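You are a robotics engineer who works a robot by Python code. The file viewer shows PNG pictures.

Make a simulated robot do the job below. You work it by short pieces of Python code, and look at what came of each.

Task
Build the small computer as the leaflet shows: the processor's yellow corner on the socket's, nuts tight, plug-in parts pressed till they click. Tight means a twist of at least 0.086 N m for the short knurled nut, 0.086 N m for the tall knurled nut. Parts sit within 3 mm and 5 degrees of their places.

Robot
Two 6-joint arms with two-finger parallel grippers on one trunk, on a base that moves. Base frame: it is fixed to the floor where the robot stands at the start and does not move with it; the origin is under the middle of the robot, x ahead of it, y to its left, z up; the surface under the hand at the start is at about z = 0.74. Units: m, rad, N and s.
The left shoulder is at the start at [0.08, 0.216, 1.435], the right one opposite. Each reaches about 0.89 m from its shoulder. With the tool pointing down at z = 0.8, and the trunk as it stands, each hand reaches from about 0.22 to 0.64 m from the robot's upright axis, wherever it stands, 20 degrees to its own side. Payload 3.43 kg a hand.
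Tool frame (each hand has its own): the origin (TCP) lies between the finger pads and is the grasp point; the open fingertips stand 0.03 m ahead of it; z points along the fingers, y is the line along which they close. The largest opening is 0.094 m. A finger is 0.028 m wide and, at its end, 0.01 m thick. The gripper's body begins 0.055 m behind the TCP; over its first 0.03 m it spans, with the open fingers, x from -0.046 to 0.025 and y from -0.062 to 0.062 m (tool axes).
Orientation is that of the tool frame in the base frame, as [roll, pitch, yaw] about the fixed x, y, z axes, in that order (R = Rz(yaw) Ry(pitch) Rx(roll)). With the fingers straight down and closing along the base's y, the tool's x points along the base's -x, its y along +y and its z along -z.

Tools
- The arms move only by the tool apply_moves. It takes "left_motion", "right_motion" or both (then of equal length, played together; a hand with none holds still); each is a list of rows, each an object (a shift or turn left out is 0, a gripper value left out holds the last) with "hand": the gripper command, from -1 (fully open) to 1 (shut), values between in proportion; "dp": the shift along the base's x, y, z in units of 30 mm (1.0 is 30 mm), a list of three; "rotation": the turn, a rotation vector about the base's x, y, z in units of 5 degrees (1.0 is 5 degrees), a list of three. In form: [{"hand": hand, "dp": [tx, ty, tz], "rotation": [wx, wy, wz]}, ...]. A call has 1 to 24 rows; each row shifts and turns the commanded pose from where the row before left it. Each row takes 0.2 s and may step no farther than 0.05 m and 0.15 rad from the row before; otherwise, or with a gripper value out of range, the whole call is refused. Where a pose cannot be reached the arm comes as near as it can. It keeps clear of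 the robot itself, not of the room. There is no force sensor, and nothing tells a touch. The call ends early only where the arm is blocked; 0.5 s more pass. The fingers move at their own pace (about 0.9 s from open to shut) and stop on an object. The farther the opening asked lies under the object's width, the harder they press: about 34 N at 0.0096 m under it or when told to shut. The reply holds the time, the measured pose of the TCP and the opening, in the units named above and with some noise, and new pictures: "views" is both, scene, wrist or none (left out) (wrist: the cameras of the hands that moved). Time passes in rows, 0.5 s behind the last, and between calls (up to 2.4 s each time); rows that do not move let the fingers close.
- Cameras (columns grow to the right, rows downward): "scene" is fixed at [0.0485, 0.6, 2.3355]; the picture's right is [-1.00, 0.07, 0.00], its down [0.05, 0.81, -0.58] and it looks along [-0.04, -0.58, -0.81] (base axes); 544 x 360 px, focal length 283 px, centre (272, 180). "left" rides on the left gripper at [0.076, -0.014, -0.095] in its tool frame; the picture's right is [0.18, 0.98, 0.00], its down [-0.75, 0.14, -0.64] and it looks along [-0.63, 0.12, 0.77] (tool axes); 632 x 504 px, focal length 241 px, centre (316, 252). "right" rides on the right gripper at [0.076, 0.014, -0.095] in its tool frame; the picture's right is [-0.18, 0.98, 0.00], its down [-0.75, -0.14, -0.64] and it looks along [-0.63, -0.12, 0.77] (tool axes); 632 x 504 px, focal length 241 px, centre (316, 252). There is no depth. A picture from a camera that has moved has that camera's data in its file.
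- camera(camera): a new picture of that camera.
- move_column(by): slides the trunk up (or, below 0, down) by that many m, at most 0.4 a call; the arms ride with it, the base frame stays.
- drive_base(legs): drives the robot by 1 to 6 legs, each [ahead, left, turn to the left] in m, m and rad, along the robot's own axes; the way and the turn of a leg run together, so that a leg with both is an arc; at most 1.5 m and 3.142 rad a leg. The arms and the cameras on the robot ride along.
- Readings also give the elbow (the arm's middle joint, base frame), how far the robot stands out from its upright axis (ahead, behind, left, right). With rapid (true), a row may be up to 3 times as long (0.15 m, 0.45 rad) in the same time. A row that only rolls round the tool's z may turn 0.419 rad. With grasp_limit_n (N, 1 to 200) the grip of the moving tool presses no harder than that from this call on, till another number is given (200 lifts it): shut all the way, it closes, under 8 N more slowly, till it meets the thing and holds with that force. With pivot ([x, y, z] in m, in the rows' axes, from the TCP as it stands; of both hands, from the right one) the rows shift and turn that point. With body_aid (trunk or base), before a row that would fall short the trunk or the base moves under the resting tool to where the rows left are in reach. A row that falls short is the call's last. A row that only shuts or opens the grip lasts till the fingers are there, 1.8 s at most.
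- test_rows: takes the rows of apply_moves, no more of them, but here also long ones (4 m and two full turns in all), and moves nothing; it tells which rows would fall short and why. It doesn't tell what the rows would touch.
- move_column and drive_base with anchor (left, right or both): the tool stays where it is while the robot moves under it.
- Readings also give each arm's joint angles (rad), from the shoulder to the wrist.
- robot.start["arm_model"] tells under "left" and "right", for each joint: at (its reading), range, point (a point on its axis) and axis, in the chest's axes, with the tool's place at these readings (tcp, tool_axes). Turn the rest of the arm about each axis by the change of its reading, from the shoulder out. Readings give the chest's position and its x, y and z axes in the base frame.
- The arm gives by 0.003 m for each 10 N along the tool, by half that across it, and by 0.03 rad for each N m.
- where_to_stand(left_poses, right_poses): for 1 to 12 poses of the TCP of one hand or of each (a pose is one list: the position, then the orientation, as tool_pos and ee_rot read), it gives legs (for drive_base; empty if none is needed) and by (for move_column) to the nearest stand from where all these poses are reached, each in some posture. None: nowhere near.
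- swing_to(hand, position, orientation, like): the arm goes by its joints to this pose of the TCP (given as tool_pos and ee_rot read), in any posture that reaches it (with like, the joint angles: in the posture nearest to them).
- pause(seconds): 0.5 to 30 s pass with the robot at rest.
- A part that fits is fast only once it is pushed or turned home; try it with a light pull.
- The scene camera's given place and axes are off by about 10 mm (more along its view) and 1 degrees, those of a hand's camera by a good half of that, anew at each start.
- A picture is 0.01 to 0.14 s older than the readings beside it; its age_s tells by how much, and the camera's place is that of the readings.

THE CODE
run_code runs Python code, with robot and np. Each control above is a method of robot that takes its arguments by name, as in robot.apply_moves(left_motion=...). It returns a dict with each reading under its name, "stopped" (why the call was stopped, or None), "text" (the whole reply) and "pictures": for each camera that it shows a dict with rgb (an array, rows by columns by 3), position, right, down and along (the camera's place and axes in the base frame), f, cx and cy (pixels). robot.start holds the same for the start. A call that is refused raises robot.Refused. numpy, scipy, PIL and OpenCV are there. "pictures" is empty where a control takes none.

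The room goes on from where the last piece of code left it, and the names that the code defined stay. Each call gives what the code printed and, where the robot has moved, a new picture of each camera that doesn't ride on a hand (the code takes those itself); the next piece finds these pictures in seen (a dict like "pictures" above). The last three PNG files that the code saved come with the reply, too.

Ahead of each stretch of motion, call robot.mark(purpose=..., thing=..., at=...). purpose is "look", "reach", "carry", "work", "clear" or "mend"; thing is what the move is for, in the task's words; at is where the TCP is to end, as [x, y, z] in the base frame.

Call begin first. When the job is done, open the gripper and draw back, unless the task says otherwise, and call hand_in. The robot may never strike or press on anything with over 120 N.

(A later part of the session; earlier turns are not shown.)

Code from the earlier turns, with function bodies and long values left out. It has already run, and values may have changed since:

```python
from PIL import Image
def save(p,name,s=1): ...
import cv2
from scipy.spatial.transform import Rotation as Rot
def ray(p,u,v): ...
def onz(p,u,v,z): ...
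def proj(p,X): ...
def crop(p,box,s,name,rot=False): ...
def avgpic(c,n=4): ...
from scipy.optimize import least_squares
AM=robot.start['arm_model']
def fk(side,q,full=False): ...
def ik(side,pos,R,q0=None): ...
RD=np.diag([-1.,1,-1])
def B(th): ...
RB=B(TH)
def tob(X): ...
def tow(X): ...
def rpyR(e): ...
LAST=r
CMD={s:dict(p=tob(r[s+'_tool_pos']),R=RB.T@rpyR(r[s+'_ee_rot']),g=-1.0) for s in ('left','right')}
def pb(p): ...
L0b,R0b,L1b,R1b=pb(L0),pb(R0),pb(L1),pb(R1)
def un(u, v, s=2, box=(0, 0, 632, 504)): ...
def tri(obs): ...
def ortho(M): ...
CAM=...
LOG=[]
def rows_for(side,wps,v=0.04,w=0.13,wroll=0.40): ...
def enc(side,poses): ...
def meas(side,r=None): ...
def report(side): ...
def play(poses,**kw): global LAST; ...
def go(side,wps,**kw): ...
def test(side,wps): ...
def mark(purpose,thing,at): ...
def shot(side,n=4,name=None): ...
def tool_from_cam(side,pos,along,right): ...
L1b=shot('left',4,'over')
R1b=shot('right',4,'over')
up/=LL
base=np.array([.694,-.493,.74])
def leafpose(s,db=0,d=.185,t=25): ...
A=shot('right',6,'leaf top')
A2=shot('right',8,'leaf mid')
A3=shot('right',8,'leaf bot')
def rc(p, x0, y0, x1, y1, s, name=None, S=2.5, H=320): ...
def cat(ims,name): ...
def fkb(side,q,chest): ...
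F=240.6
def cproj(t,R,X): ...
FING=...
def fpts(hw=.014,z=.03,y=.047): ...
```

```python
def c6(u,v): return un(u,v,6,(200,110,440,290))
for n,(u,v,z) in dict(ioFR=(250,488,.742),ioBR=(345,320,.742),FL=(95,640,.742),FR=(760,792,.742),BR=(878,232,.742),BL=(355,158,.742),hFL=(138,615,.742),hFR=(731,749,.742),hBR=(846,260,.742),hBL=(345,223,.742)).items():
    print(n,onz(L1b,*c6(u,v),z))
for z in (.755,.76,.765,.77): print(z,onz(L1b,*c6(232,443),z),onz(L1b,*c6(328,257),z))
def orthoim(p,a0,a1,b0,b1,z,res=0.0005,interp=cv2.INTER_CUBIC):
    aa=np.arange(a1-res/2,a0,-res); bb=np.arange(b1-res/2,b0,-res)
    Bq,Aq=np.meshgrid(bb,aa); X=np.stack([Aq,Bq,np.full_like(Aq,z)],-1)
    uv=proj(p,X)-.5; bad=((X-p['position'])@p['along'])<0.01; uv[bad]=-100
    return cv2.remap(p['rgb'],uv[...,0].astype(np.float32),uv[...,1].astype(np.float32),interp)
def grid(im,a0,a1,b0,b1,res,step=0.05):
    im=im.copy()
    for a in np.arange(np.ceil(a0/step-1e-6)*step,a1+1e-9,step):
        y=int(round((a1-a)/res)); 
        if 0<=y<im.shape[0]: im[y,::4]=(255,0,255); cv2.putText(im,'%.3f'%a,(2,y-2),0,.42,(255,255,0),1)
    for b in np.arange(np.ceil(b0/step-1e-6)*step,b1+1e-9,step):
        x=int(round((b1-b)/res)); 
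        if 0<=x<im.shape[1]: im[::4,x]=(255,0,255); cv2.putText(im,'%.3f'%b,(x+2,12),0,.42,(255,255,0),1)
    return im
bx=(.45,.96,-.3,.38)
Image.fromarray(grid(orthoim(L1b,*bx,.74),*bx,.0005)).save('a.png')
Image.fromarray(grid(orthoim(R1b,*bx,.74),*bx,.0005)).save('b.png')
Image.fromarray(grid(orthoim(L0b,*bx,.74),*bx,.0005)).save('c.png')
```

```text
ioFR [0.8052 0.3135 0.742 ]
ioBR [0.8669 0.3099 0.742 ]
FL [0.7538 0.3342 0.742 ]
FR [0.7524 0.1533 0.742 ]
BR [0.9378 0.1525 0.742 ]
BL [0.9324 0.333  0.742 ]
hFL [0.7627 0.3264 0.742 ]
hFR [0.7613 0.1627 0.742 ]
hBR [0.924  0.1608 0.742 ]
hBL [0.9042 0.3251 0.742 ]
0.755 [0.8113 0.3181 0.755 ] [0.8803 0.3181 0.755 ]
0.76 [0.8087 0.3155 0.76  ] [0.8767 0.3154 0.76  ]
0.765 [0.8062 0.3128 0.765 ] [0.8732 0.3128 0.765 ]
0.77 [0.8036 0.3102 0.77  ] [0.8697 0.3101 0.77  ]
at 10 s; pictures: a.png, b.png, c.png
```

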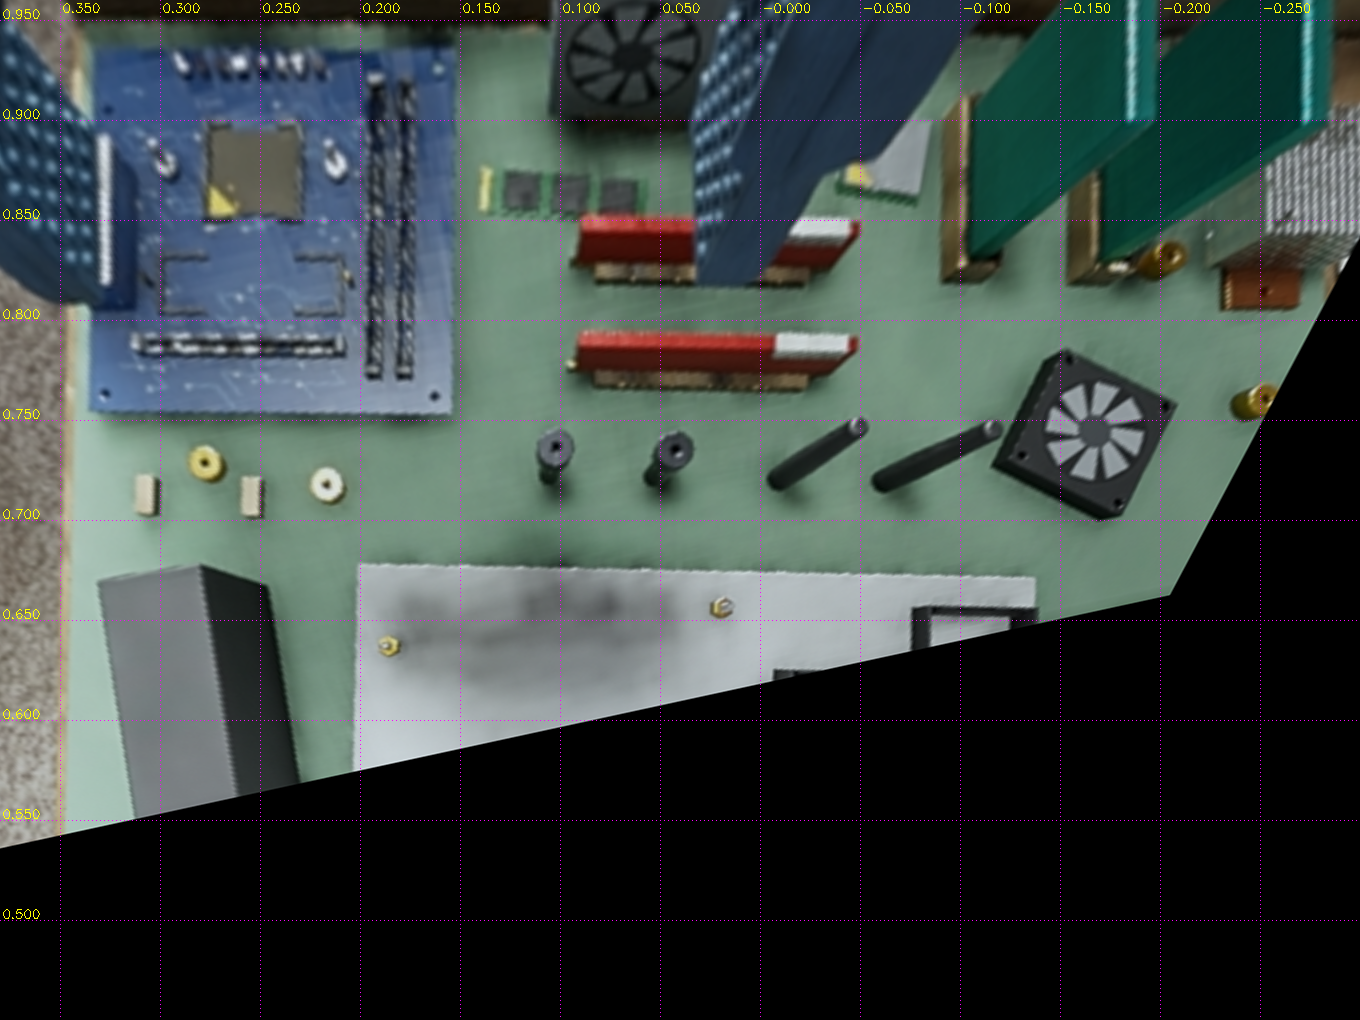

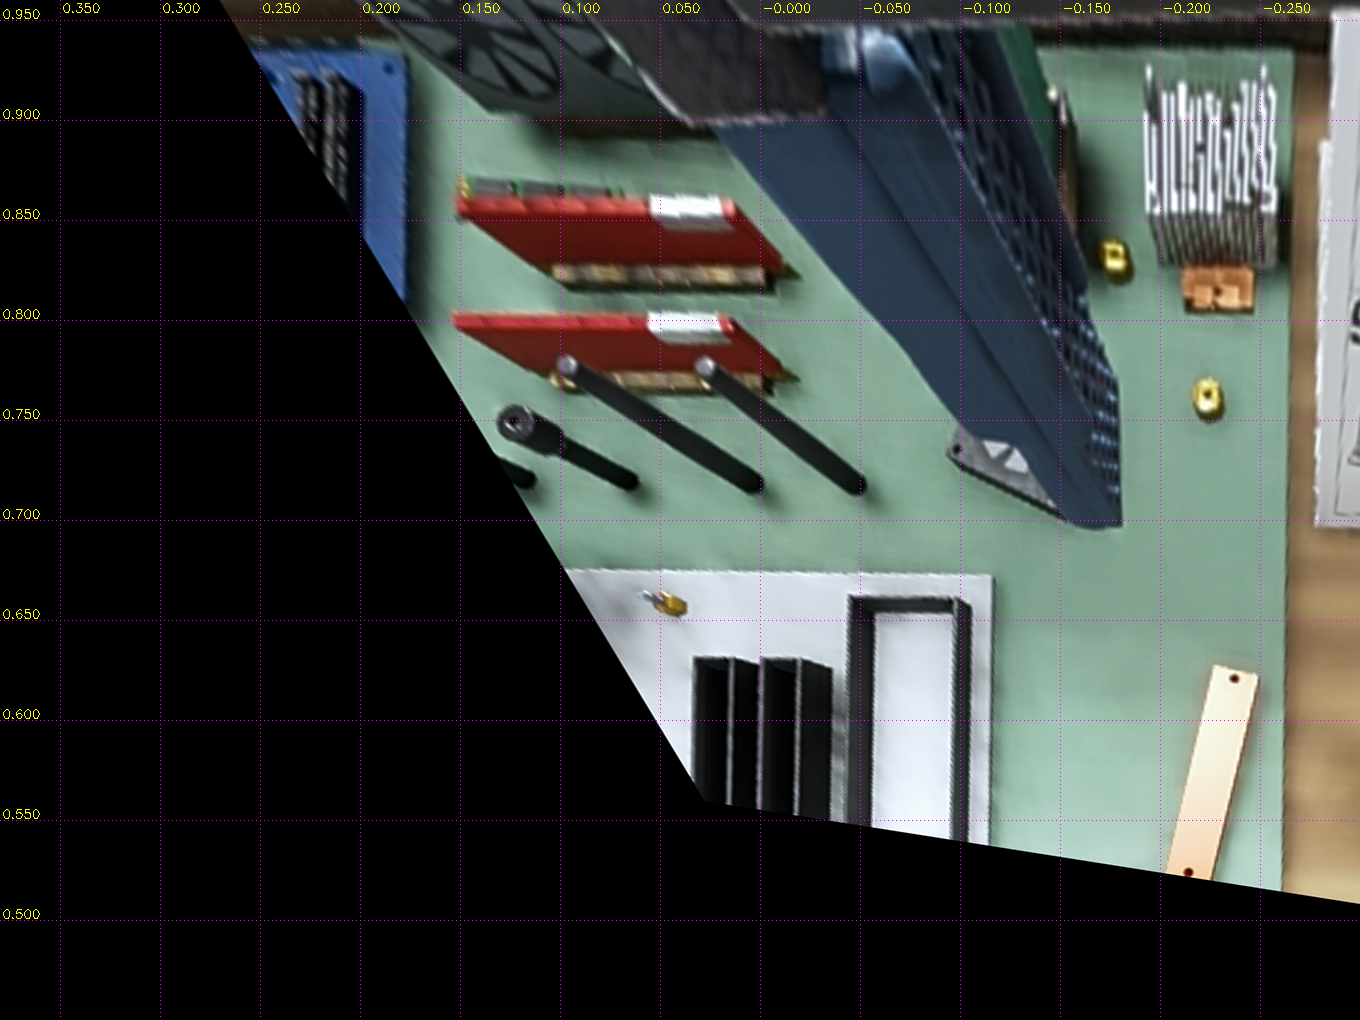

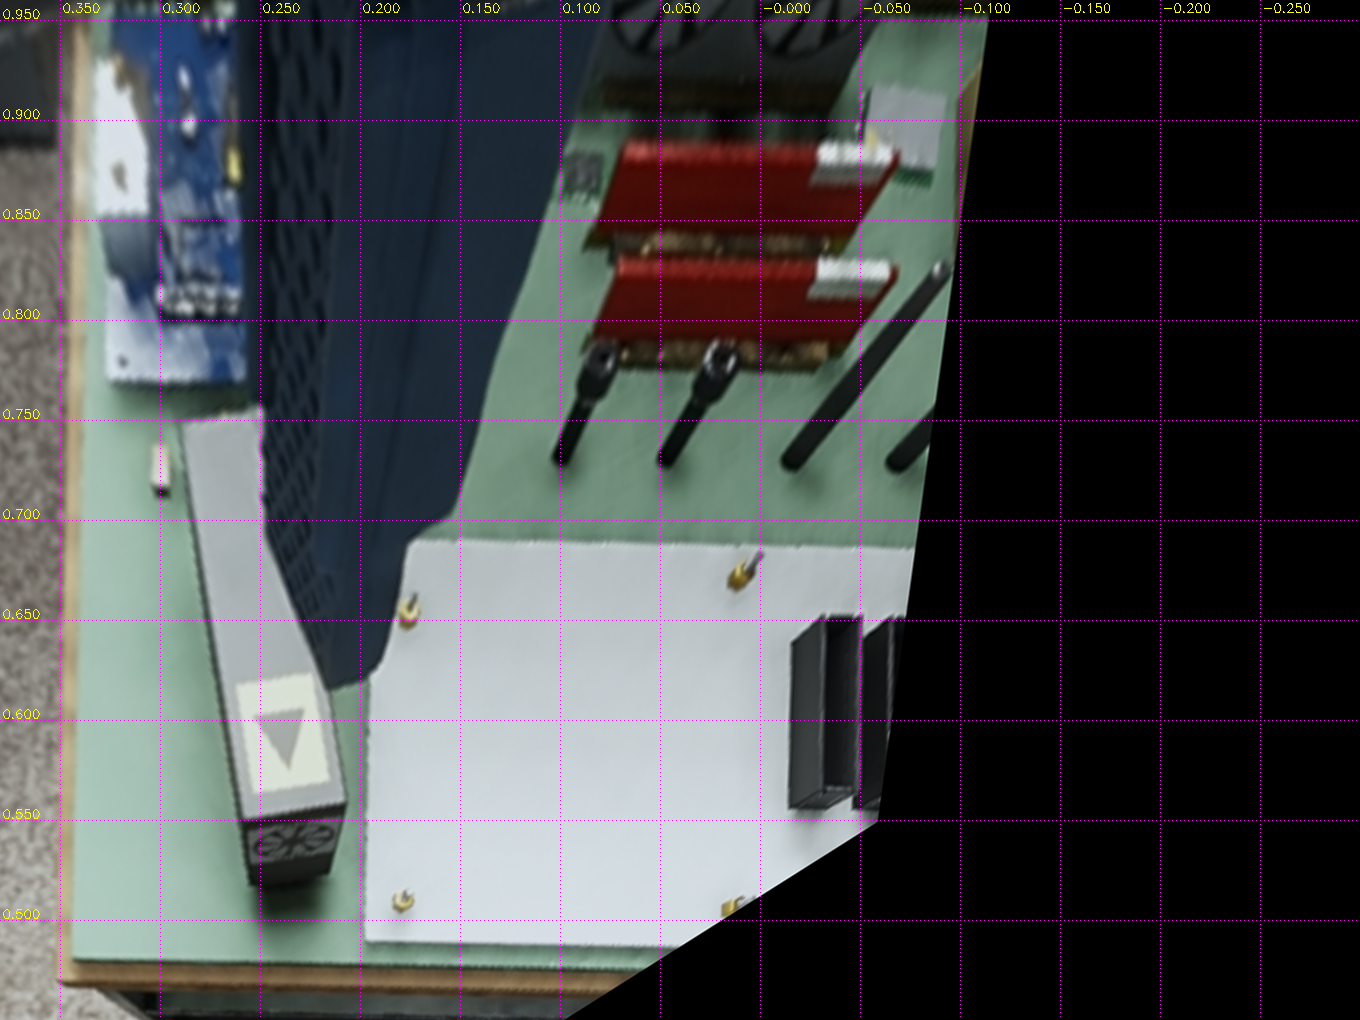

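```python
def Rz(a): return Rot.from_euler('z',a).as_matrix()
def RDz(deg): return Rz(np.radians(deg))@RD
def flow(side,wps,v=0.042,w=0.13,ramp=2.0,n=None):
    """one eased stretch through the waypoints"""
    c=CMD[side]; P=[c['p']];Rs=[c['R']];G=[c['g']];L=[0.]
    for wp in wps:
        p1=np.array(wp.get('p',P[-1]),float);R1=wp.get('R',Rs[-1]);g1=wp.get('g',G[-1])
        rv=Rot.from_matrix(R1@Rs[-1].T).as_rotvec()
        L.append(L[-1]+max(np.linalg.norm(p1-P[-1])/wp.get('v',v),np.linalg.norm(rv)/wp.get('w',w),wp.get('rows',1e-3)))
        P.append(p1);Rs.append(R1);G.append(g1)
    T=L[-1]; N=int(np.ceil(T+ramp-.3)) if n is None else n; N=max(N,1)
    sp=np.array([min(1,(i+.75)/(ramp*.75+.75),(N-i-.4)/(ramp+.6)) for i in range(N)])
    while n is None and sp.max()*T/sp.sum()>1.08:
        N+=1; sp=np.array([min(1,(i+.75)/(ramp*.75+.75),(N-i-.4)/(ramp+.6)) for i in range(N)])
    ss=np.cumsum(sp)/sp.sum()*T; out=[]
    for s in ss:
        k=min(max(np.searchsorted(L,s-1e-9),1),len(L)-1); t=(s-L[k-1])/(L[k]-L[k-1])
        rv=Rot.from_matrix(Rs[k]@Rs[k-1].T).as_rotvec()
        out.append((P[k-1]+(P[k]-P[k-1])*t,Rot.from_rotvec(rv*t).as_matrix()@Rs[k-1],G[k]))
    return out
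def mv(side,wps,v=0.042,w=0.13,ramp=2.0,**kw): return play({side:flow(side,wps,v,w,ramp)},**kw)
def column(by,**kw):
    global LAST
    r=robot.move_column(by=float(by),**kw); LAST=r
    if r['stopped']: print(r['text'])
    for s in CMD:
        if kw.get('anchor') not in (s,'both'): CMD[s]['p']=CMD[s]['p']+[0,0,by]
        report(s)
def gw(w): return float(np.clip(1-2*w/0.094,-1,1))
pl=[0.828,0.314,1.005]
mark('reach','the board',[0.832,0.316,0.78])
play({'left':flow('left',[dict(p=pl,R=RDz(0))]),'right':flow('right',[dict(p=[0.68,-0.19,0.975],R=RDz(0))])})
L2=shot('left',4,'above io'); R2=shot('right',4,'park')
column(-0.115)
L3=shot('left',4,'above io low'); R3=shot('right',4,'park low')
crop(L3,(0,0,632,330),2.5,'a.png',True); crop(R3,(0,0,632,330),2.5,'b.png',True)
```

```text
left t 12.8 cmd [0.828 0.314 1.005] meas-cmd mm [0.7 0.3 1.4] rot err deg [-0.09  0.11  0.25] w 0.0941 q [0.068, 0.744, 0.0, 0.998, 0.002, -1.744, -0.091] chest z 1.4344
right t 12.8 cmd [ 0.68  -0.19   0.975] meas-cmd mm [-0.3  0.6 -0.2] rot err deg [-0.21 -0.11 -0.38] w 0.0938 q [0.065, 0.232, 0.0, 1.738, -0.005, -1.967, -0.033] chest z 1.4344
shot 5 left above io
shot 6 right park
left t 14.8 cmd [0.828 0.314 0.89 ] meas-cmd mm [0.3 0.5 0.5] rot err deg [-0.09 -0.    0.25] w 0.0941 q [0.068, 0.744, 0.0, 1.0, 0.003, -1.744, -0.091] chest z 1.3195
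right t 14.8 cmd [ 0.68 -0.19  0.86] meas-cmd mm [-1.   0.4  1.5] rot err deg [-0.15 -0.17 -0.21] w 0.0938 q [0.066, 0.236, 0.0, 1.737, -0.002, -1.969, -0.035] chest z 1.3195
shot 7 left above io low
shot 8 right park low
at 15 s; pictures: scene, a.png, b.png
```

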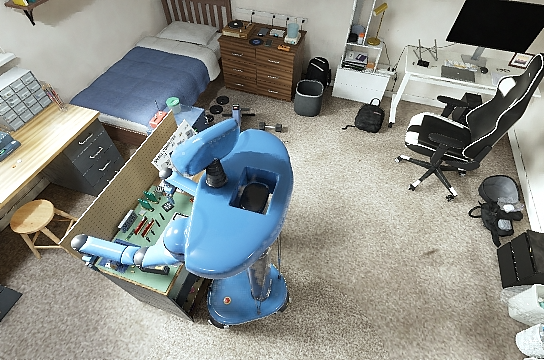

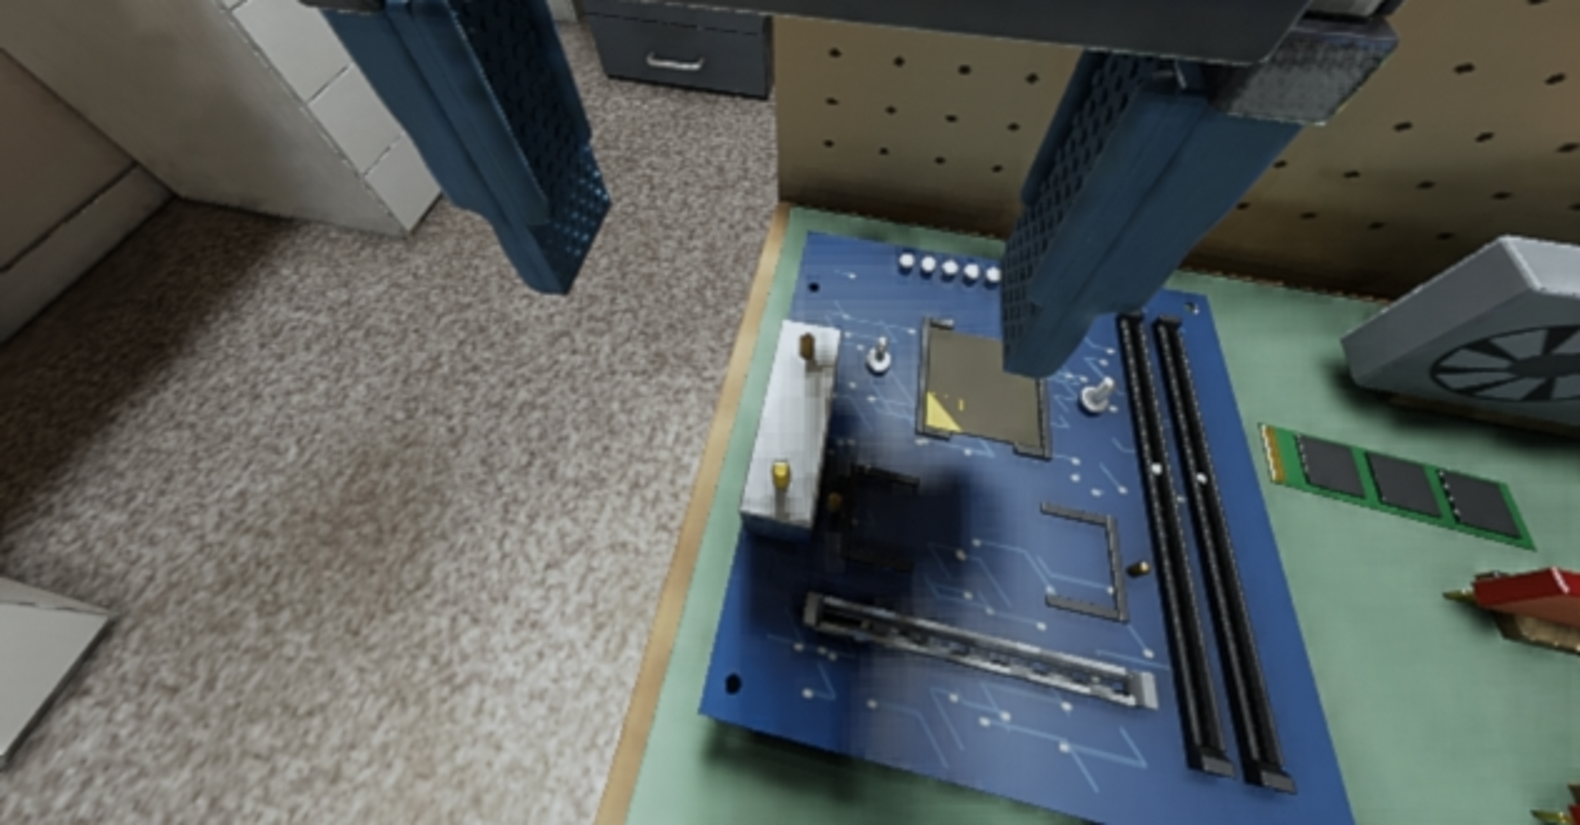

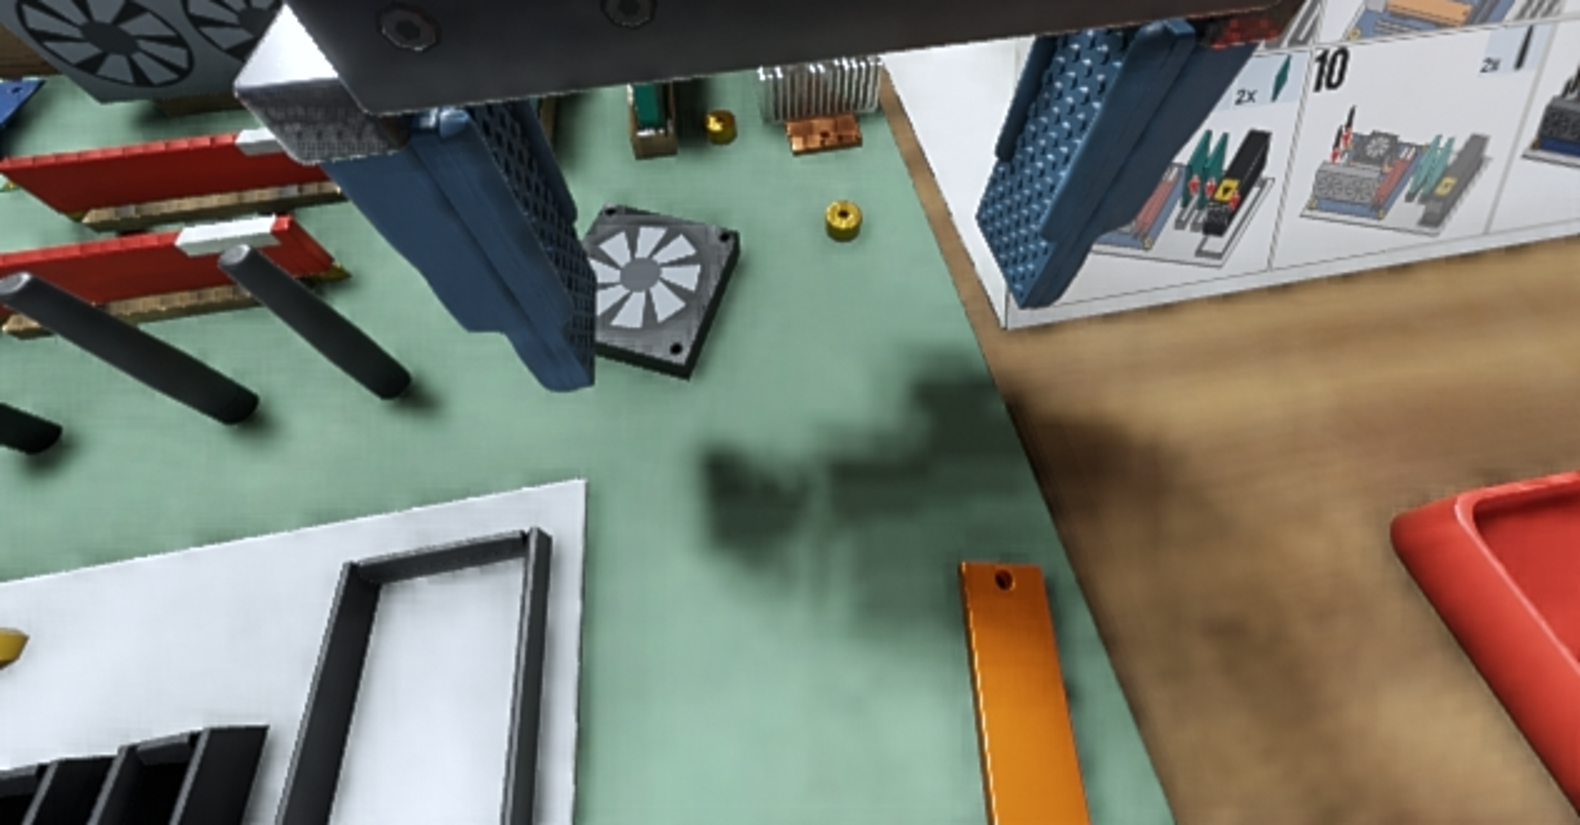

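```python
from scipy.sparse import lil_matrix
CAM0={s:dict(t=CAM[s]['t'].copy(),R=CAM[s]['R'].copy()) for s in CAM}
Rm=ortho(np.array([[.1838,.983,0],[-.7534,.1409,-.6423],[-.6314,.1181,.7664]]).T)
CAM0['left']['R']=Rm; CAM0['right']['R']=ortho(np.diag([1,-1,1.])@Rm@np.diag([-1,1,1.]))
def fuse(p):
    s=p['side']
    if 'raw' not in p: p['raw']={k:p[k].copy() for k in ('position','right','down','along')}
    w=p['raw']; T,Af=fkb(s,p['q'],p['chest'])
    Rc=ortho(np.c_[w['right'],w['down'],w['along']])@CAM0[s]['R'].T
    R=ortho(p['meas'][1]+Af+Rc)
    pc=w['position']-R@CAM0[s]['t']
    p['T']=(p['meas'][0]+pc+1.5*T)/3.5; p['Rt']=R; p['T0']=p['T'].copy(); p['Rt0']=R.copy(); setcam(p)
def setcam(p):
    s=p['side']; p['position']=p['T']+p['Rt']@CAM[s]['t']; M=p['Rt']@CAM[s]['R']; p['right'],p['down'],p['along']=M.T; p['f']=F
st=robot.start
for p,s in ((L0b,'left'),(R0b,'right')):
    p.update(side=s,q=AM[s]['at'],chest=(st['chest position'],st['chest axes']),meas=meas(s,st),w=.094,id=len(LOG),name='start'); LOG.append(p)
for s in CAM: CAM[s]=dict(t=CAM0[s]['t'].copy(),R=CAM0[s]['R'].copy())
for p in LOG: fuse(p)
_shot=shot
def shot(side,n=4,name=None):
    p=_shot(side,n,name); fuse(p); return p
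def gmask(p):
    s=p['side']; m=np.full((504,632),255,np.uint8); h=p['w']/2
    for sg in (-1,1):
        pts=[[x,sg*y,z] for x,y,z in [(.017,h-.003,.034),(-.017,h-.003,.034),(.017,h+.016,.034),(-.017,h+.016,.034),(.021,h+.028,0),(-.02,h+.028,0),(.024,h-.005,-.04),(-.024,h-.005,-.04),(.024,h+.032,-.04),(-.024,h+.032,-.04),(.024,h+.03,-.055),(.024,h-.005,-.055)]]
        uv=cproj(CAM[s]['t'],CAM[s]['R'],pts); cv2.fillConvexPoly(m,cv2.convexHull(uv.astype(np.int32)),0)
    poly=np.array([[100,335],[540,275],[632,440],[632,504],[0,504],[50,400]]) if s=='right' else np.array([[532,335],[92,275],[0,440],[0,504],[632,504],[582,400]])
    cv2.fillPoly(m,[poly.astype(np.int32)],0); return m
def planeim(p,O,U,V,W,H,res,img):
    x,y=np.meshgrid((np.arange(W)+.5)*res,(np.arange(H)+.5)*res); X=O+x[...,None]*U+y[...,None]*V
    uv=proj(p,X)-.5; uv[((X-p['position'])@p['along'])<0.01]=-100
    return cv2.remap(img,uv[...,0].astype(np.float32),uv[...,1].astype(np.float32),cv2.INTER_CUBIC if img.dtype!=np.uint8 else cv2.INTER_NEAREST)
def matchplane(pi,pj,O,U,V,w,h,res=0.0006,rad=11,srch=25,thr=.88,nmax=150,masks=None):
    W,H=int(w/res),int(h/res); O,U,V=map(np.array,(O,U,V)); I=[];M=[]
    for k,p in enumerate((pi,pj)):
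        g=cv2.cvtColor(p['rgb'],cv2.COLOR_RGB2GRAY).astype(np.float32)
        I.append(cv2.GaussianBlur(planeim(p,O,U,V,W,H,res,g),(0,0),1.2))
        m=gmask(p); m[:3]=0;m[:,:3]=0;m[:,-3:]=0
        if 'xmask' in p: m=m&p['xmask']
        M.append(cv2.erode(planeim(p,O,U,V,W,H,res,m),np.ones((2*rad+1,2*rad+1),np.uint8)))
    c=cv2.goodFeaturesToTrack(I[0],nmax,0.01,10,mask=M[0]&M[1],blockSize=7); out=[]
    if c is None: return out
    for x,y in c[:,0].astype(int):
        if min(x,y,W-1-x,H-1-y)<rad+1: continue
        t=I[0][y-rad:y+rad+1,x-rad:x+rad+1]; x0,y0=max(0,x-rad-srch),max(0,y-rad-srch)
        S=cv2.matchTemplate(I[1][y0:y+rad+srch+1,x0:x+rad+srch+1],t,cv2.TM_CCOEFF_NORMED)
        j,i=np.unravel_index(S.argmax(),S.shape)
        if S[j,i]<thr or not(0<j<S.shape[0]-1 and 0<i<S.shape[1]-1): continue
        S2=S.copy(); S2[max(0,j-4):j+5,max(0,i-4):i+5]=-1
        if S2.max()>S[j,i]-.06: continue
        Hs=np.array([[S[j,i+1]+S[j,i-1]-2*S[j,i],(S[j+1,i+1]+S[j-1,i-1]-S[j+1,i-1]-S[j-1,i+1])/4],[0,S[j+1,i]+S[j-1,i]-2*S[j,i]]]);Hs[1,0]=Hs[0,1]
        d=-np.linalg.solve(Hs,[(S[j,i+1]-S[j,i-1])/2,(S[j+1,i]-S[j-1,i])/2])
        if abs(d).max()>1: continue
        xj,yj=x0+i+rad+d[0],y0+j+rad+d[1]
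        if not M[1][int(yj),int(xj)]: continue
        Xi=O+(x+.5)*res*U+(y+.5)*res*V; Xj=O+(xj+.5)*res*U+(yj+.5)*res*V
        out.append([(pi['id'],*proj(pi,Xi)),(pj['id'],*proj(pj,Xj))])
    return out
def mtab(i,j,z,bx=(.45,.95,-.3,.36),**k): return matchplane(LOG[i],LOG[j],[bx[1],bx[3],z],[0,-1,0],[-1,0,0],bx[3]-bx[2],bx[1]-bx[0],**k)
def mleaf(i,j): return matchplane(LOG[i],LOG[j],base+up*.32+[0,.22,0],[0,-1,0],-up,.44,.32)
TR=[]
for i,j in [(2,3),(3,4),(2,4),(1,4),(1,3),(6,4),(8,4),(6,8),(1,6),(10,4),(10,3),(1,8)]:
    m=mleaf(i,j); print('leaf',i,j,len(m),end='; '); TR+=m
for i,j in [(0,5),(5,7),(0,7),(9,0),(1,6),(6,8),(1,8),(10,1),(10,6),(0,6),(0,8),(0,1),(9,10)]:
    m=mtab(i,j,.752); print('tab',i,j,len(m),end='; '); TR+=m
def mpeg(i,j): return matchplane(LOG[i],LOG[j],[.945,.36,1.0],[0,-1,0],[0,0,-1],.7,.25,srch=14)
for i,j in [(0,5),(5,7),(0,7)]:
    m=mpeg(i,j); print('peg',i,j,len(m),end='; '); TR+=m
```

```text
leaf 2 3 51; leaf 3 4 60; leaf 2 4 0; leaf 1 4 95; leaf 1 3 58; leaf 6 4 69; leaf 8 4 15; leaf 6 8 50; leaf 1 6 78; leaf 10 4 51; leaf 10 3 9; leaf 1 8 8; tab 0 5 10; tab 5 7 33; tab 0 7 9; tab 9 0 6; tab 1 6 18; tab 6 8 29; tab 1 8 12; tab 10 1 4; tab 10 6 38; tab 0 6 31; tab 0 8 6; tab 0 1 4; tab 9 10 2; peg 0 5 12; peg 5 7 6; peg 0 7 6;
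at 15 s; pictures: none, as the robot has not moved
```

```python
FOBS=[(s,k,.094,*FING[s][k]) for s in FING for k in range(4)]   # side, corner, opening, u, v
def triv(Cs,Ds):
    M=np.eye(3)-Ds[...,:,None]*Ds[...,None,:]
    return np.linalg.solve(M.sum(-3)+1e-9*np.eye(3),(M@Cs[...,None]).sum(-3))[...,0]
FP=np.array([.014,.03,0.])
def BA(TR,sig=.35,spos=.0005,srot=.0007,fitF=True,verbose=True,extra=None):
    global F,FP
    pairs=[]
    for t in TR:
        for a in range(len(t)):
            for b in range(a+1,len(t)):
                if len(t)<=3 or b==a+1 or (a==0 and b==len(t)-1): pairs.append((*t[a],*t[b]))
    Pp=np.array(pairs); ids=sorted(set(Pp[:,0].astype(int))|set(Pp[:,3].astype(int))); ix={i:k for k,i in enumerate(ids)}
    I=np.array([ix[int(i)] for i in Pp[:,0]]);J=np.array([ix[int(i)] for i in Pp[:,3]])
    sd=np.array([LOG[i]['side']=='right' for i in ids]).astype(int); T0=np.array([LOG[i]['T0'] for i in ids]);R0_=np.array([LOG[i]['Rt0'] for i in ids])
    lo=np.array([3. if LOG[i]['name']=='start' else 1. for i in ids])[:,None]
    multi=[t for t in TR if len(t)>=3]
    def unpack(x):
        ct=[CAM0[s]['t']+x[6*k:6*k+3]*.005 for k,s in enumerate(('left','right'))]
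        cR=[Rot.from_rotvec(x[6*k+3:6*k+6]*.01).as_matrix()@CAM0[s]['R'] for k,s in enumerate(('left','right'))]
        f=240.6*(1+x[12]*(.003 if fitF else 1e-6)); fp=np.array([.014,.03,0])+x[13:16]*[.001,.001,.002]
        e=x[16:].reshape(-1,6); T=T0+e[:,:3]*spos*lo; R=Rot.from_rotvec(e[:,3:]*srot*lo).as_matrix()@R0_
        return np.array(ct),np.array(cR),f,fp,T,R
    def rs(x,parts=False):
        ct,cR,f,fp,T,R=unpack(x); C=T+(R@ct[sd][...,None])[...,0]; M=R@cR[sd]
        def rays(K,uv):
            d=(M[K]@np.c_[(uv[:,0]-316)/f,(uv[:,1]-252)/f,np.ones(len(uv))][...,None])[...,0]; return d/np.linalg.norm(d,axis=1,keepdims=True)
        def pr(K,X):
            d=((X-C[K])[:,None,:]@M[K])[:,0]; return np.c_[316+f*d[:,0]/d[:,2],252+f*d[:,1]/d[:,2]]
        X=triv(np.stack([C[I],C[J]],1),np.stack([rays(I,Pp[:,1:3]),rays(J,Pp[:,4:6])],1))
        e=np.c_[pr(I,X)-Pp[:,1:3],pr(J,X)-Pp[:,4:6]]
        n=np.linalg.norm(e,axis=1)/sig; er=(e/sig*np.sqrt(np.log1p(n**2)/np.maximum(n**2,1e-12))[:,None]).ravel()
        em=[]
        for t in multi:
            t=np.array(t);K=np.array([ix[int(i)] for i in t[:,0]]); Xm=triv(C[K],rays(K,t[:,1:])); em.append(((pr(K,Xm[None].repeat(len(K),0))-t[:,1:])/.5).ravel())
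        ef=[]
        for s,k,w,u,v in FOBS:
            q=int(s=='right'); d=(fpts(fp[0],fp[1],w/2+fp[2])[k]-ct[q])@cR[q]; ef+= [(316+f*d[0]/d[2]-u)/.6,(252+f*d[1]/d[2]-v)/(.6 if k in(0,2) else 1.2)]
        if parts: return e,X,np.array(ef),em
        return np.r_[er,np.concatenate(em) if em else [],ef,x]
    x0=np.zeros(16+6*len(ids)); s=least_squares(rs,x0,max_nfev=40)
    ct,cR,f,fp,T,R=unpack(s.x); e,X,ef,em=rs(s.x,True); cov=np.linalg.inv(s.jac.T@s.jac); sg=np.sqrt(np.diag(cov))
    F=f;FP=fp
    for k,sn in enumerate(('left','right')):
        CAM[sn]=dict(t=ct[k],R=cR[k]); print(sn,'dt mm',(s.x[6*k:6*k+3]*5).round(2),'+-',(sg[6*k:6*k+3]*5).round(2),'drot deg',(s.x[6*k+3:6*k+6]*.573).round(2),'+-',(sg[6*k+3:6*k+6]*.573).round(2))
    for k,i in enumerate(ids): LOG[i]['T']=T[k];LOG[i]['Rt']=R[k]
    for p in LOG: setcam(p)
    n=np.linalg.norm(e,axis=1)
    print('f',f,'finger',fp,'median px',np.median(n),'>1.5px',(n>1.5).sum(),'of',len(n),'finger res',ef.round(1))
    if verbose: print(dict(zip(ids,s.x[16:].reshape(-1,6).round(1).tolist())))
    return Pp,X,n,em
Pp,X,n,em=BA(TR)
ok=(n<.8)&(X[:,2]<.8)&(X[:,2]>.7)&(X[:,1]>-.27)
print(np.c_[Pp[ok][:,[0,3]],X[ok]][::3])
```

```text
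left dt mm [-3.13 -0.7   7.62] +- [0.78 0.44 0.94] drot deg [-0.24 -0.26 -0.16] +- [0.13 0.15 0.08]
right dt mm [-4.57  2.08  3.49] +- [0.63 0.25 0.89] drot deg [-0.21 -0.24  0.06] +- [0.06 0.14 0.07]
f 240.08279754952443 finger [0.0138 0.0301 0.0007] median px 0.07849870274261825 >1.5px 13 of 770 finger res [-0.2 -0.3  0.4 -0.2  0.2  0.3 -0.2  0.1 -0.1  1.5 -0.4  1.1 -0.4 -1.9
  0.8 -0.4]
{np.int64(0): [0.4, -0.3, 0.0, -0.1, -0.2, -0.1], np.int64(1): [0.0, -0.9, 0.1, -0.2, 0.1, -0.6], np.int64(2): [0.8, 0.9, -0.7, 0.2, -0.2, -0.2], np.int64(3): [-0.3, 0.3, 0.8, 0.0, -0.1, 0.3], np.int64(4): [-0.0, -0.6, -0.3, -0.7, -0.2, 0.0], np.int64(5): [-0.6, -0.5, -0.4, -0.1, 0.2, 0.1], np.int64(6): [-0.5, -0.3, 0.3, 0.1, 0.1, 0.3], np.int64(7): [0.3, 0.8, 0.1, 0.3, -0.1, -0.5], np.int64(8): [0.0, 0.3, 0.1, 0.5, 0.1, -0.1], np.int64(9): [-0.4, 0.4, -0.1, 0.2, 0.2, 0.1], np.int64(10): [-0.0, 0.4, 0.1, -0.4, -0.0, 0.2]}
[[ 0.      5.      0.7556  0.1621  0.7589]
 [ 0.      5.      0.8408  0.2646  0.7609]
 [ 0.      5.      0.8608  0.067   0.7499]
 [ 5.      7.      0.7746  0.2072  0.7655]
 [ 5.      7.      0.8415  0.2639  0.7589]
 [ 5.      7.      0.7567  0.316   0.7645]
 [ 5.      7.      0.7673  0.173   0.7631]
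 [ 5.      7.      0.8305  0.1999  0.7598]
 [ 5.      7.      0.8376  0.2134  0.7587]
 [ 5.      7.      0.8369  0.2231  0.7588]
 [ 5.      7.      0.8197  0.2271  0.7586]
 [ 5.      7.      0.7679  0.299   0.77  ]
 [ 5.      7.      0.7943  0.2054  0.7551]
 [ 0.      7.      0.8495  0.2644  0.7619]
 [ 0.      7.      0.7587  0.2952  0.7591]
 [ 0.      7.      0.8602  0.0672  0.7505]
 [ 9.      0.      0.7181  0.062   0.7492]
 [ 9.      0.      0.7178  0.3009  0.7562]
 [ 1.      6.      0.6276  0.0018  0.7729]
 [ 1.      6.      0.6522 -0.0678  0.7553]
 [ 1.      6.      0.6598  0.0286  0.7576]
 [ 1.      6.      0.7183  0.0549  0.7479]
 [ 1.      6.      0.7575 -0.2302  0.7585]
 [ 6.      8.      0.6562 -0.0639  0.7681]
 [ 6.      8.      0.7573 -0.1514  0.7626]
 [ 6.      8.      0.7186 -0.1475  0.7612]
 [ 6.      8.      0.7232 -0.1546  0.7612]
 [ 6.      8.      0.6536 -0.0672  0.7539]
 [ 6.      8.      0.7384 -0.15    0.7622]
 [ 6.      8.      0.7327 -0.1477  0.7621]
 [ 6.      8.      0.8017 -0.2441  0.749 ]
 [ 6.      8.      0.6235 -0.0373  0.7714]
 [ 1.      8.      0.6256 -0.0484  0.7598]
 [ 1.      8.      0.6516 -0.0699  0.7582]
 [ 1.      8.      0.7173  0.0534  0.7492]
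 [10.      1.      0.6714 -0.1189  0.7541]
 [10.      6.      0.719  -0.1481  0.7605]
 [10.      6.      0.7478 -0.1229  0.7621]
 [10.      6.      0.7404 -0.1206  0.7613]
 [10.      6.      0.753  -0.1568  0.7619]
 [10.      6.      0.6517 -0.0676  0.7559]
 [10.      6.      0.733  -0.1218  0.7611]
 [10.      6.      0.7446 -0.1475  0.7618]
 [10.      6.      0.6719 -0.1187  0.7531]
 [10.      6.      0.7591 -0.1425  0.7623]
 [10.      6.      0.7512 -0.1499  0.7614]
 [10.      6.      0.7261 -0.1315  0.7611]
 [10.      6.      0.7528 -0.1385  0.7616]
 [10.      6.      0.8104 -0.1848  0.7545]
 [ 0.      6.      0.7196 -0.1319  0.7619]
 [ 0.      6.      0.7196 -0.1481  0.7622]
 [ 0.      6.      0.7454 -0.1607  0.7627]
 [ 0.      6.      0.7369 -0.1619  0.7626]
 [ 0.      6.      0.7591 -0.1429  0.7623]
 [ 0.      6.      0.7542 -0.1278  0.7621]
 [ 0.      6.      0.7478 -0.1417  0.7625]
 [ 0.      6.      0.7382 -0.1503  0.7623]
 [ 0.      6.      0.7455 -0.1349  0.7624]
 [ 0.      6.      0.8134 -0.14    0.7494]
 [ 0.      8.      0.6711 -0.1189  0.7537]
 [ 0.      1.      0.653  -0.0696  0.7586]
 [ 9.     10.      0.4901  0.2009  0.753 ]
 [ 0.      5.      0.9497  0.2926  0.7852]
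 [ 5.      7.      0.9509  0.3195  0.7851]
 [ 0.      7.      0.9492  0.2683  0.7848]]
at 15 s; pictures: none, as the robot has not moved
```

```python
def oview(p,a,b,z,ha,hb=None,px=700,step=.01,marks=(),gain=1.,gamma=1.):
    hb=hb or ha; res=2*max(ha,hb)/px; bx=(a-ha,a+ha,b-hb,b+hb)
    im=orthoim(p,*bx,z,res)
    if gain!=1 or gamma!=1: im=np.clip(255*(im/255.*gain)**gamma,0,255).astype(np.uint8)
    im=np.ascontiguousarray(im)
    if step:
        for aa in np.arange(np.ceil(bx[0]/step-1e-6)*step,bx[1],step):
            y=int(round((bx[1]-aa)/res-.5))
            if 0<=y<im.shape[0]: im[y,::6]=(255,0,255); cv2.putText(im,'%.0f'%(aa*1e3),(2,y-2),0,.42,(255,255,0),1)
        for bb in np.arange(np.ceil(bx[2]/step-1e-6)*step,bx[3],step):
            x=int(round((bx[3]-bb)/res-.5))
            if 0<=x<im.shape[1]: im[::6,x]=(255,0,255); cv2.putText(im,'%.0f'%(bb*1e3),(x+2,12),0,.42,(255,255,0),1)
    for m in marks:
        q=onz(p,*proj(p,m[:3]),z); c=(int(((bx[3]-q[1])/res-.5)*16),int(((bx[1]-q[0])/res-.5)*16))
        if len(m)>3:
            th=np.linspace(0,2*np.pi,49); pts=[onz(p,*proj(p,np.array(m[:3])+m[3]*np.array([np.cos(t),np.sin(t),0])),z) for t in th]
            cv2.polylines(im,[np.array([[((bx[3]-q[1])/res-.5)*16,((bx[1]-q[0])/res-.5)*16] for q in pts]).astype(np.int32)],True,(255,40,40),1,cv2.LINE_AA,4)
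        cv2.circle(im,c,32,(255,40,40),-1,cv2.LINE_AA,4)
    cv2.putText(im,'#%d z%.1f'%(p['id'],z*1e3),(im.shape[1]-110,im.shape[0]-6),0,.45,(0,255,255),1)
    return Image.fromarray(im)
def autoz(ids,a,b,z0,rad=.006,rng=.012,res=.0003):
    """height of the patch that the first shot sees at (a,b,z0)"""
    ps=[LOG[i] for i in ids]; uv=proj(ps[0],[a,b,z0]); best=[]
    for z in np.arange(z0-rng,z0+rng,.0002):
        c=onz(ps[0],*uv,z); I=[cv2.GaussianBlur(orthoim(p,c[0]-rad,c[0]+rad-1e-7,c[1]-rad,c[1]+rad-1e-7,z,res).astype(np.float32),(0,0),1.5) for p in ps]
        I=[i-i.mean((0,1)) for i in I]; I=[i/np.linalg.norm(i) for i in I]
        best.append((np.mean([(I[0]*i).sum() for i in I[1:]]),*c))
    best=np.array(best); k=best[:,0].argmax(); return best[k,1:],round(best[k,0],3)
def tri3(*obs):
    """obs: (shot id, a, b, z of the ortho view) in mm"""
    return tri([(LOG[i],*proj(LOG[i],np.array([a,b,z])/1e3)) for i,a,b,z in obs])
for a,b in [(.84,.264),(.775,.24),(.77,.17),(.757,.316),(.89,.31),(.905,.165),(.80,.225)]: print(autoz([7,5,0],a,b,.759,.008))
for a,b in [(.805,.305),(.85,.31)]: print('io',autoz([7,5],a,b,.778,.012))
cat([oview(L3,.832,.24,.759,.1,px=900,gamma=.7),oview(L2,.832,.24,.759,.1,px=900,gamma=.7)],'a.png')
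cat([oview(p,.83,.305,.779,.05,.03,px=800,gamma=.8) for p in (L3,L2,L1b,L0b)],'b.png')
```

```text
(array([0.8392, 0.2643, 0.761 ]), np.float64(0.921))
(array([0.7744, 0.2419, 0.7662]), np.float64(0.535))
(array([0.7699, 0.1711, 0.7608]), np.float64(0.81))
(array([0.757 , 0.3159, 0.7598]), np.float64(0.846))
(array([0.8906, 0.31  , 0.758 ]), np.float64(0.916))
(array([0.9006, 0.1689, 0.7654]), np.float64(0.837))
(array([0.8   , 0.2251, 0.7592]), np.float64(0.827))
io (array([0.8037, 0.3048, 0.7832]), np.float64(0.952))
io (array([0.8446, 0.3094, 0.7894]), np.float64(0.645))
at 15 s; pictures: a.png, b.png
```

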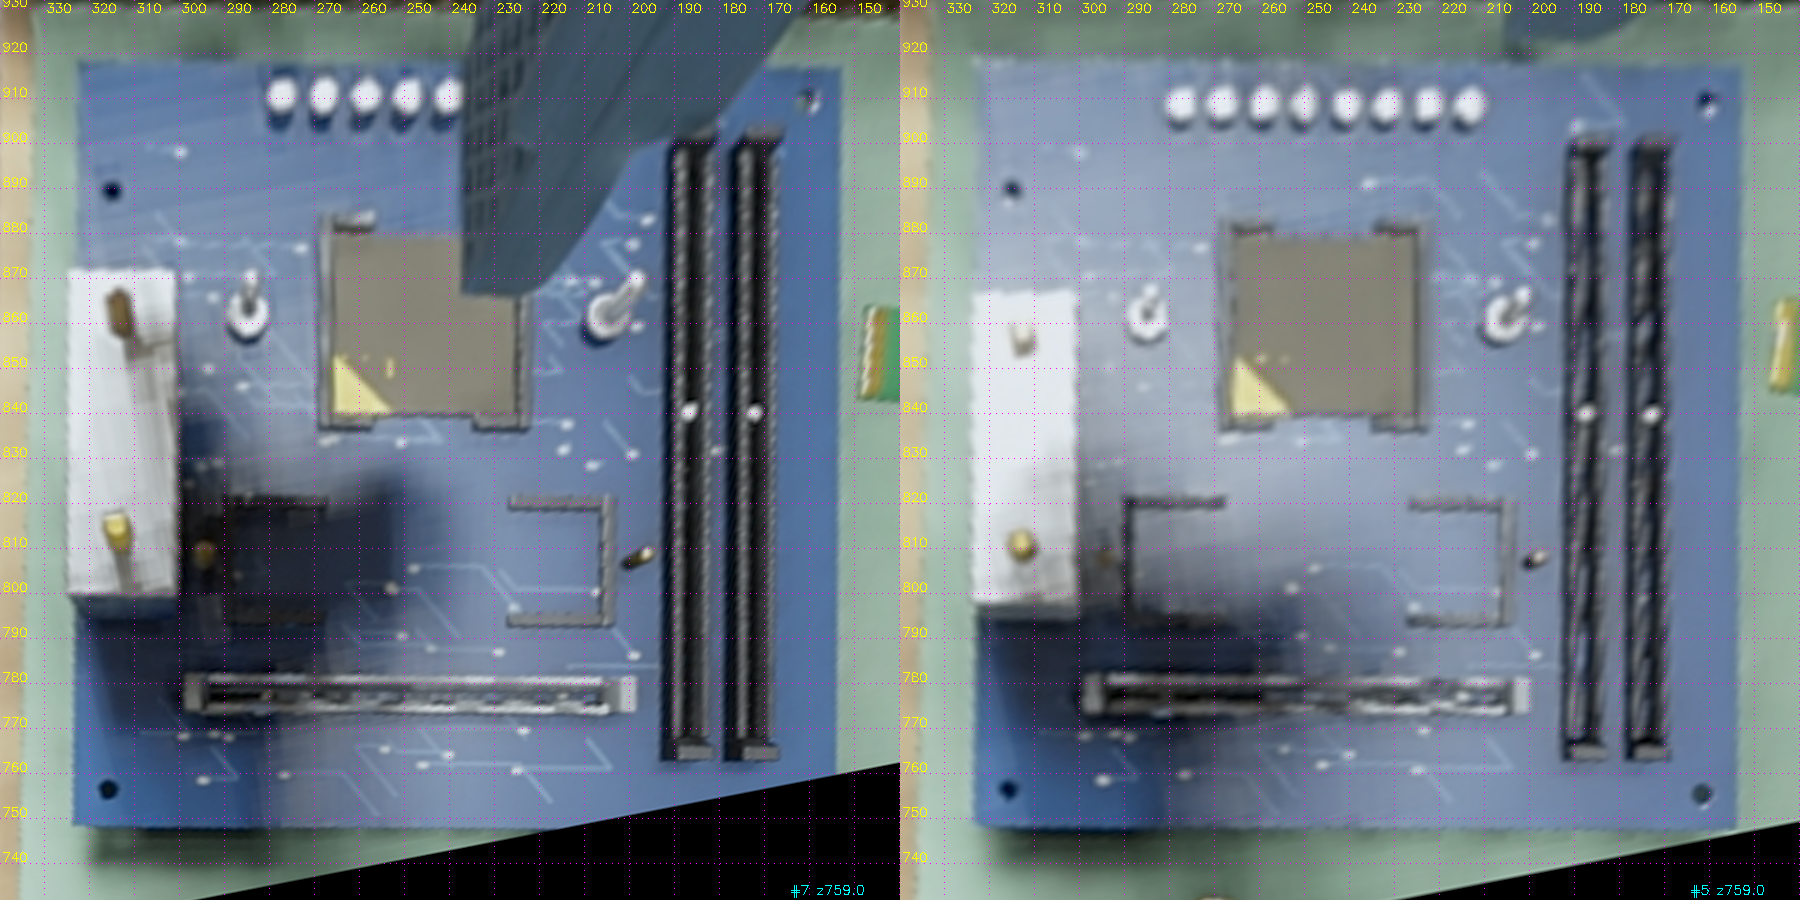

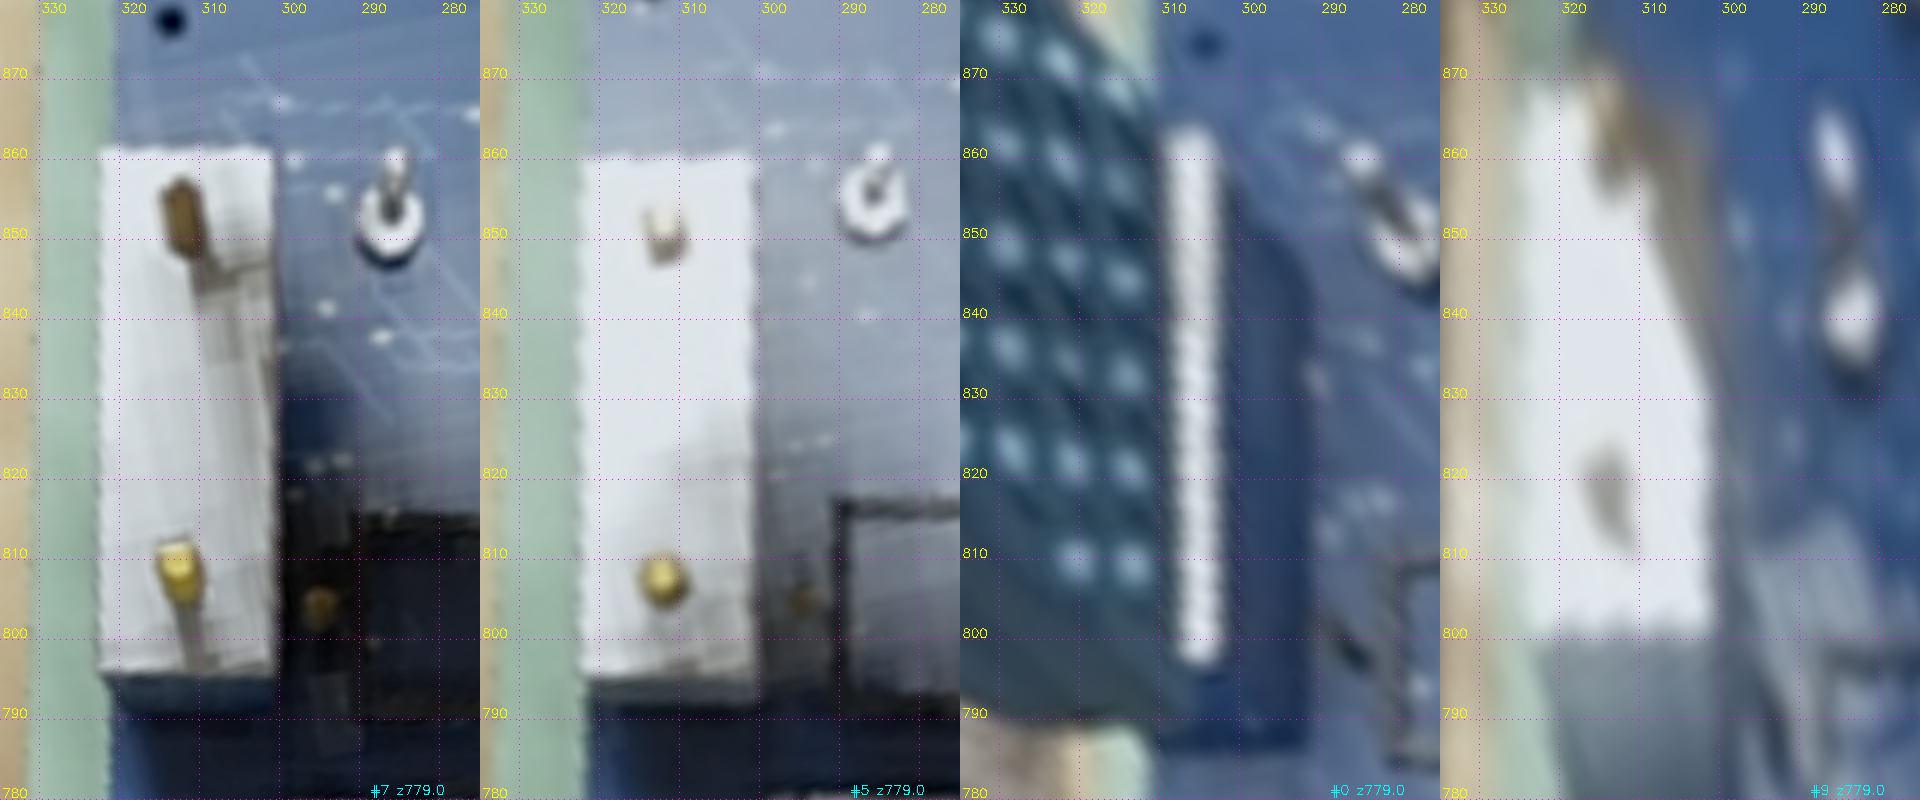

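```python
def now(side,n=1):
    T,Af=fkb(side,LAST[side+'_joint angles'],(LAST['chest position'],LAST['chest axes'])); p,R=meas(side)
    return (p+1.5*T)/2.5,ortho(R+Af)
def report(side):
    p,R=now(side); c=CMD[side]
    print(side,'t',LAST['time'],'cmd',c['p'],'is-cmd mm',((p-c['p'])*1000).round(1),'rot err deg',np.degrees(Rot.from_matrix(R@c['R'].T).as_rotvec()).round(2),'w',LAST[side+'_gripper_width'],'q',LAST[side+'_joint angles'],'chest z',LAST['chest position'][2])
def view(p,name='a.png',s=2.5,box=(0,0,632,330)): crop(p,box,s,name,True)
mark('reach','the board',[0.836,0.3115,0.794])
mv('left',[dict(p=[0.8355,0.3112,0.822],R=RDz(-0.6),g=gw(.036))],v=.025)
L4=shot('left',6,'pre-grasp board'); view(L4)
cat([oview(L4,.83,.305,.783,.05,.04,px=800,gamma=.8),oview(L4,.832,.24,.759,.1,px=800,gamma=.7)],'b.png')
print(L4['T'])
```

```text
left t 16.1 cmd [0.8355 0.3112 0.822 ] is-cmd mm [0.1 0.1 0.1] rot err deg [-0.05 -0.03  0.17] w 0.0358 q [0.063, 0.798, 0.0, 0.682, 0.0, -1.48, -0.099] chest z 1.3194
shot 11 left pre-grasp board
[0.8357 0.3113 0.822 ]
at 16 s; pictures: scene, a.png, b.png
```

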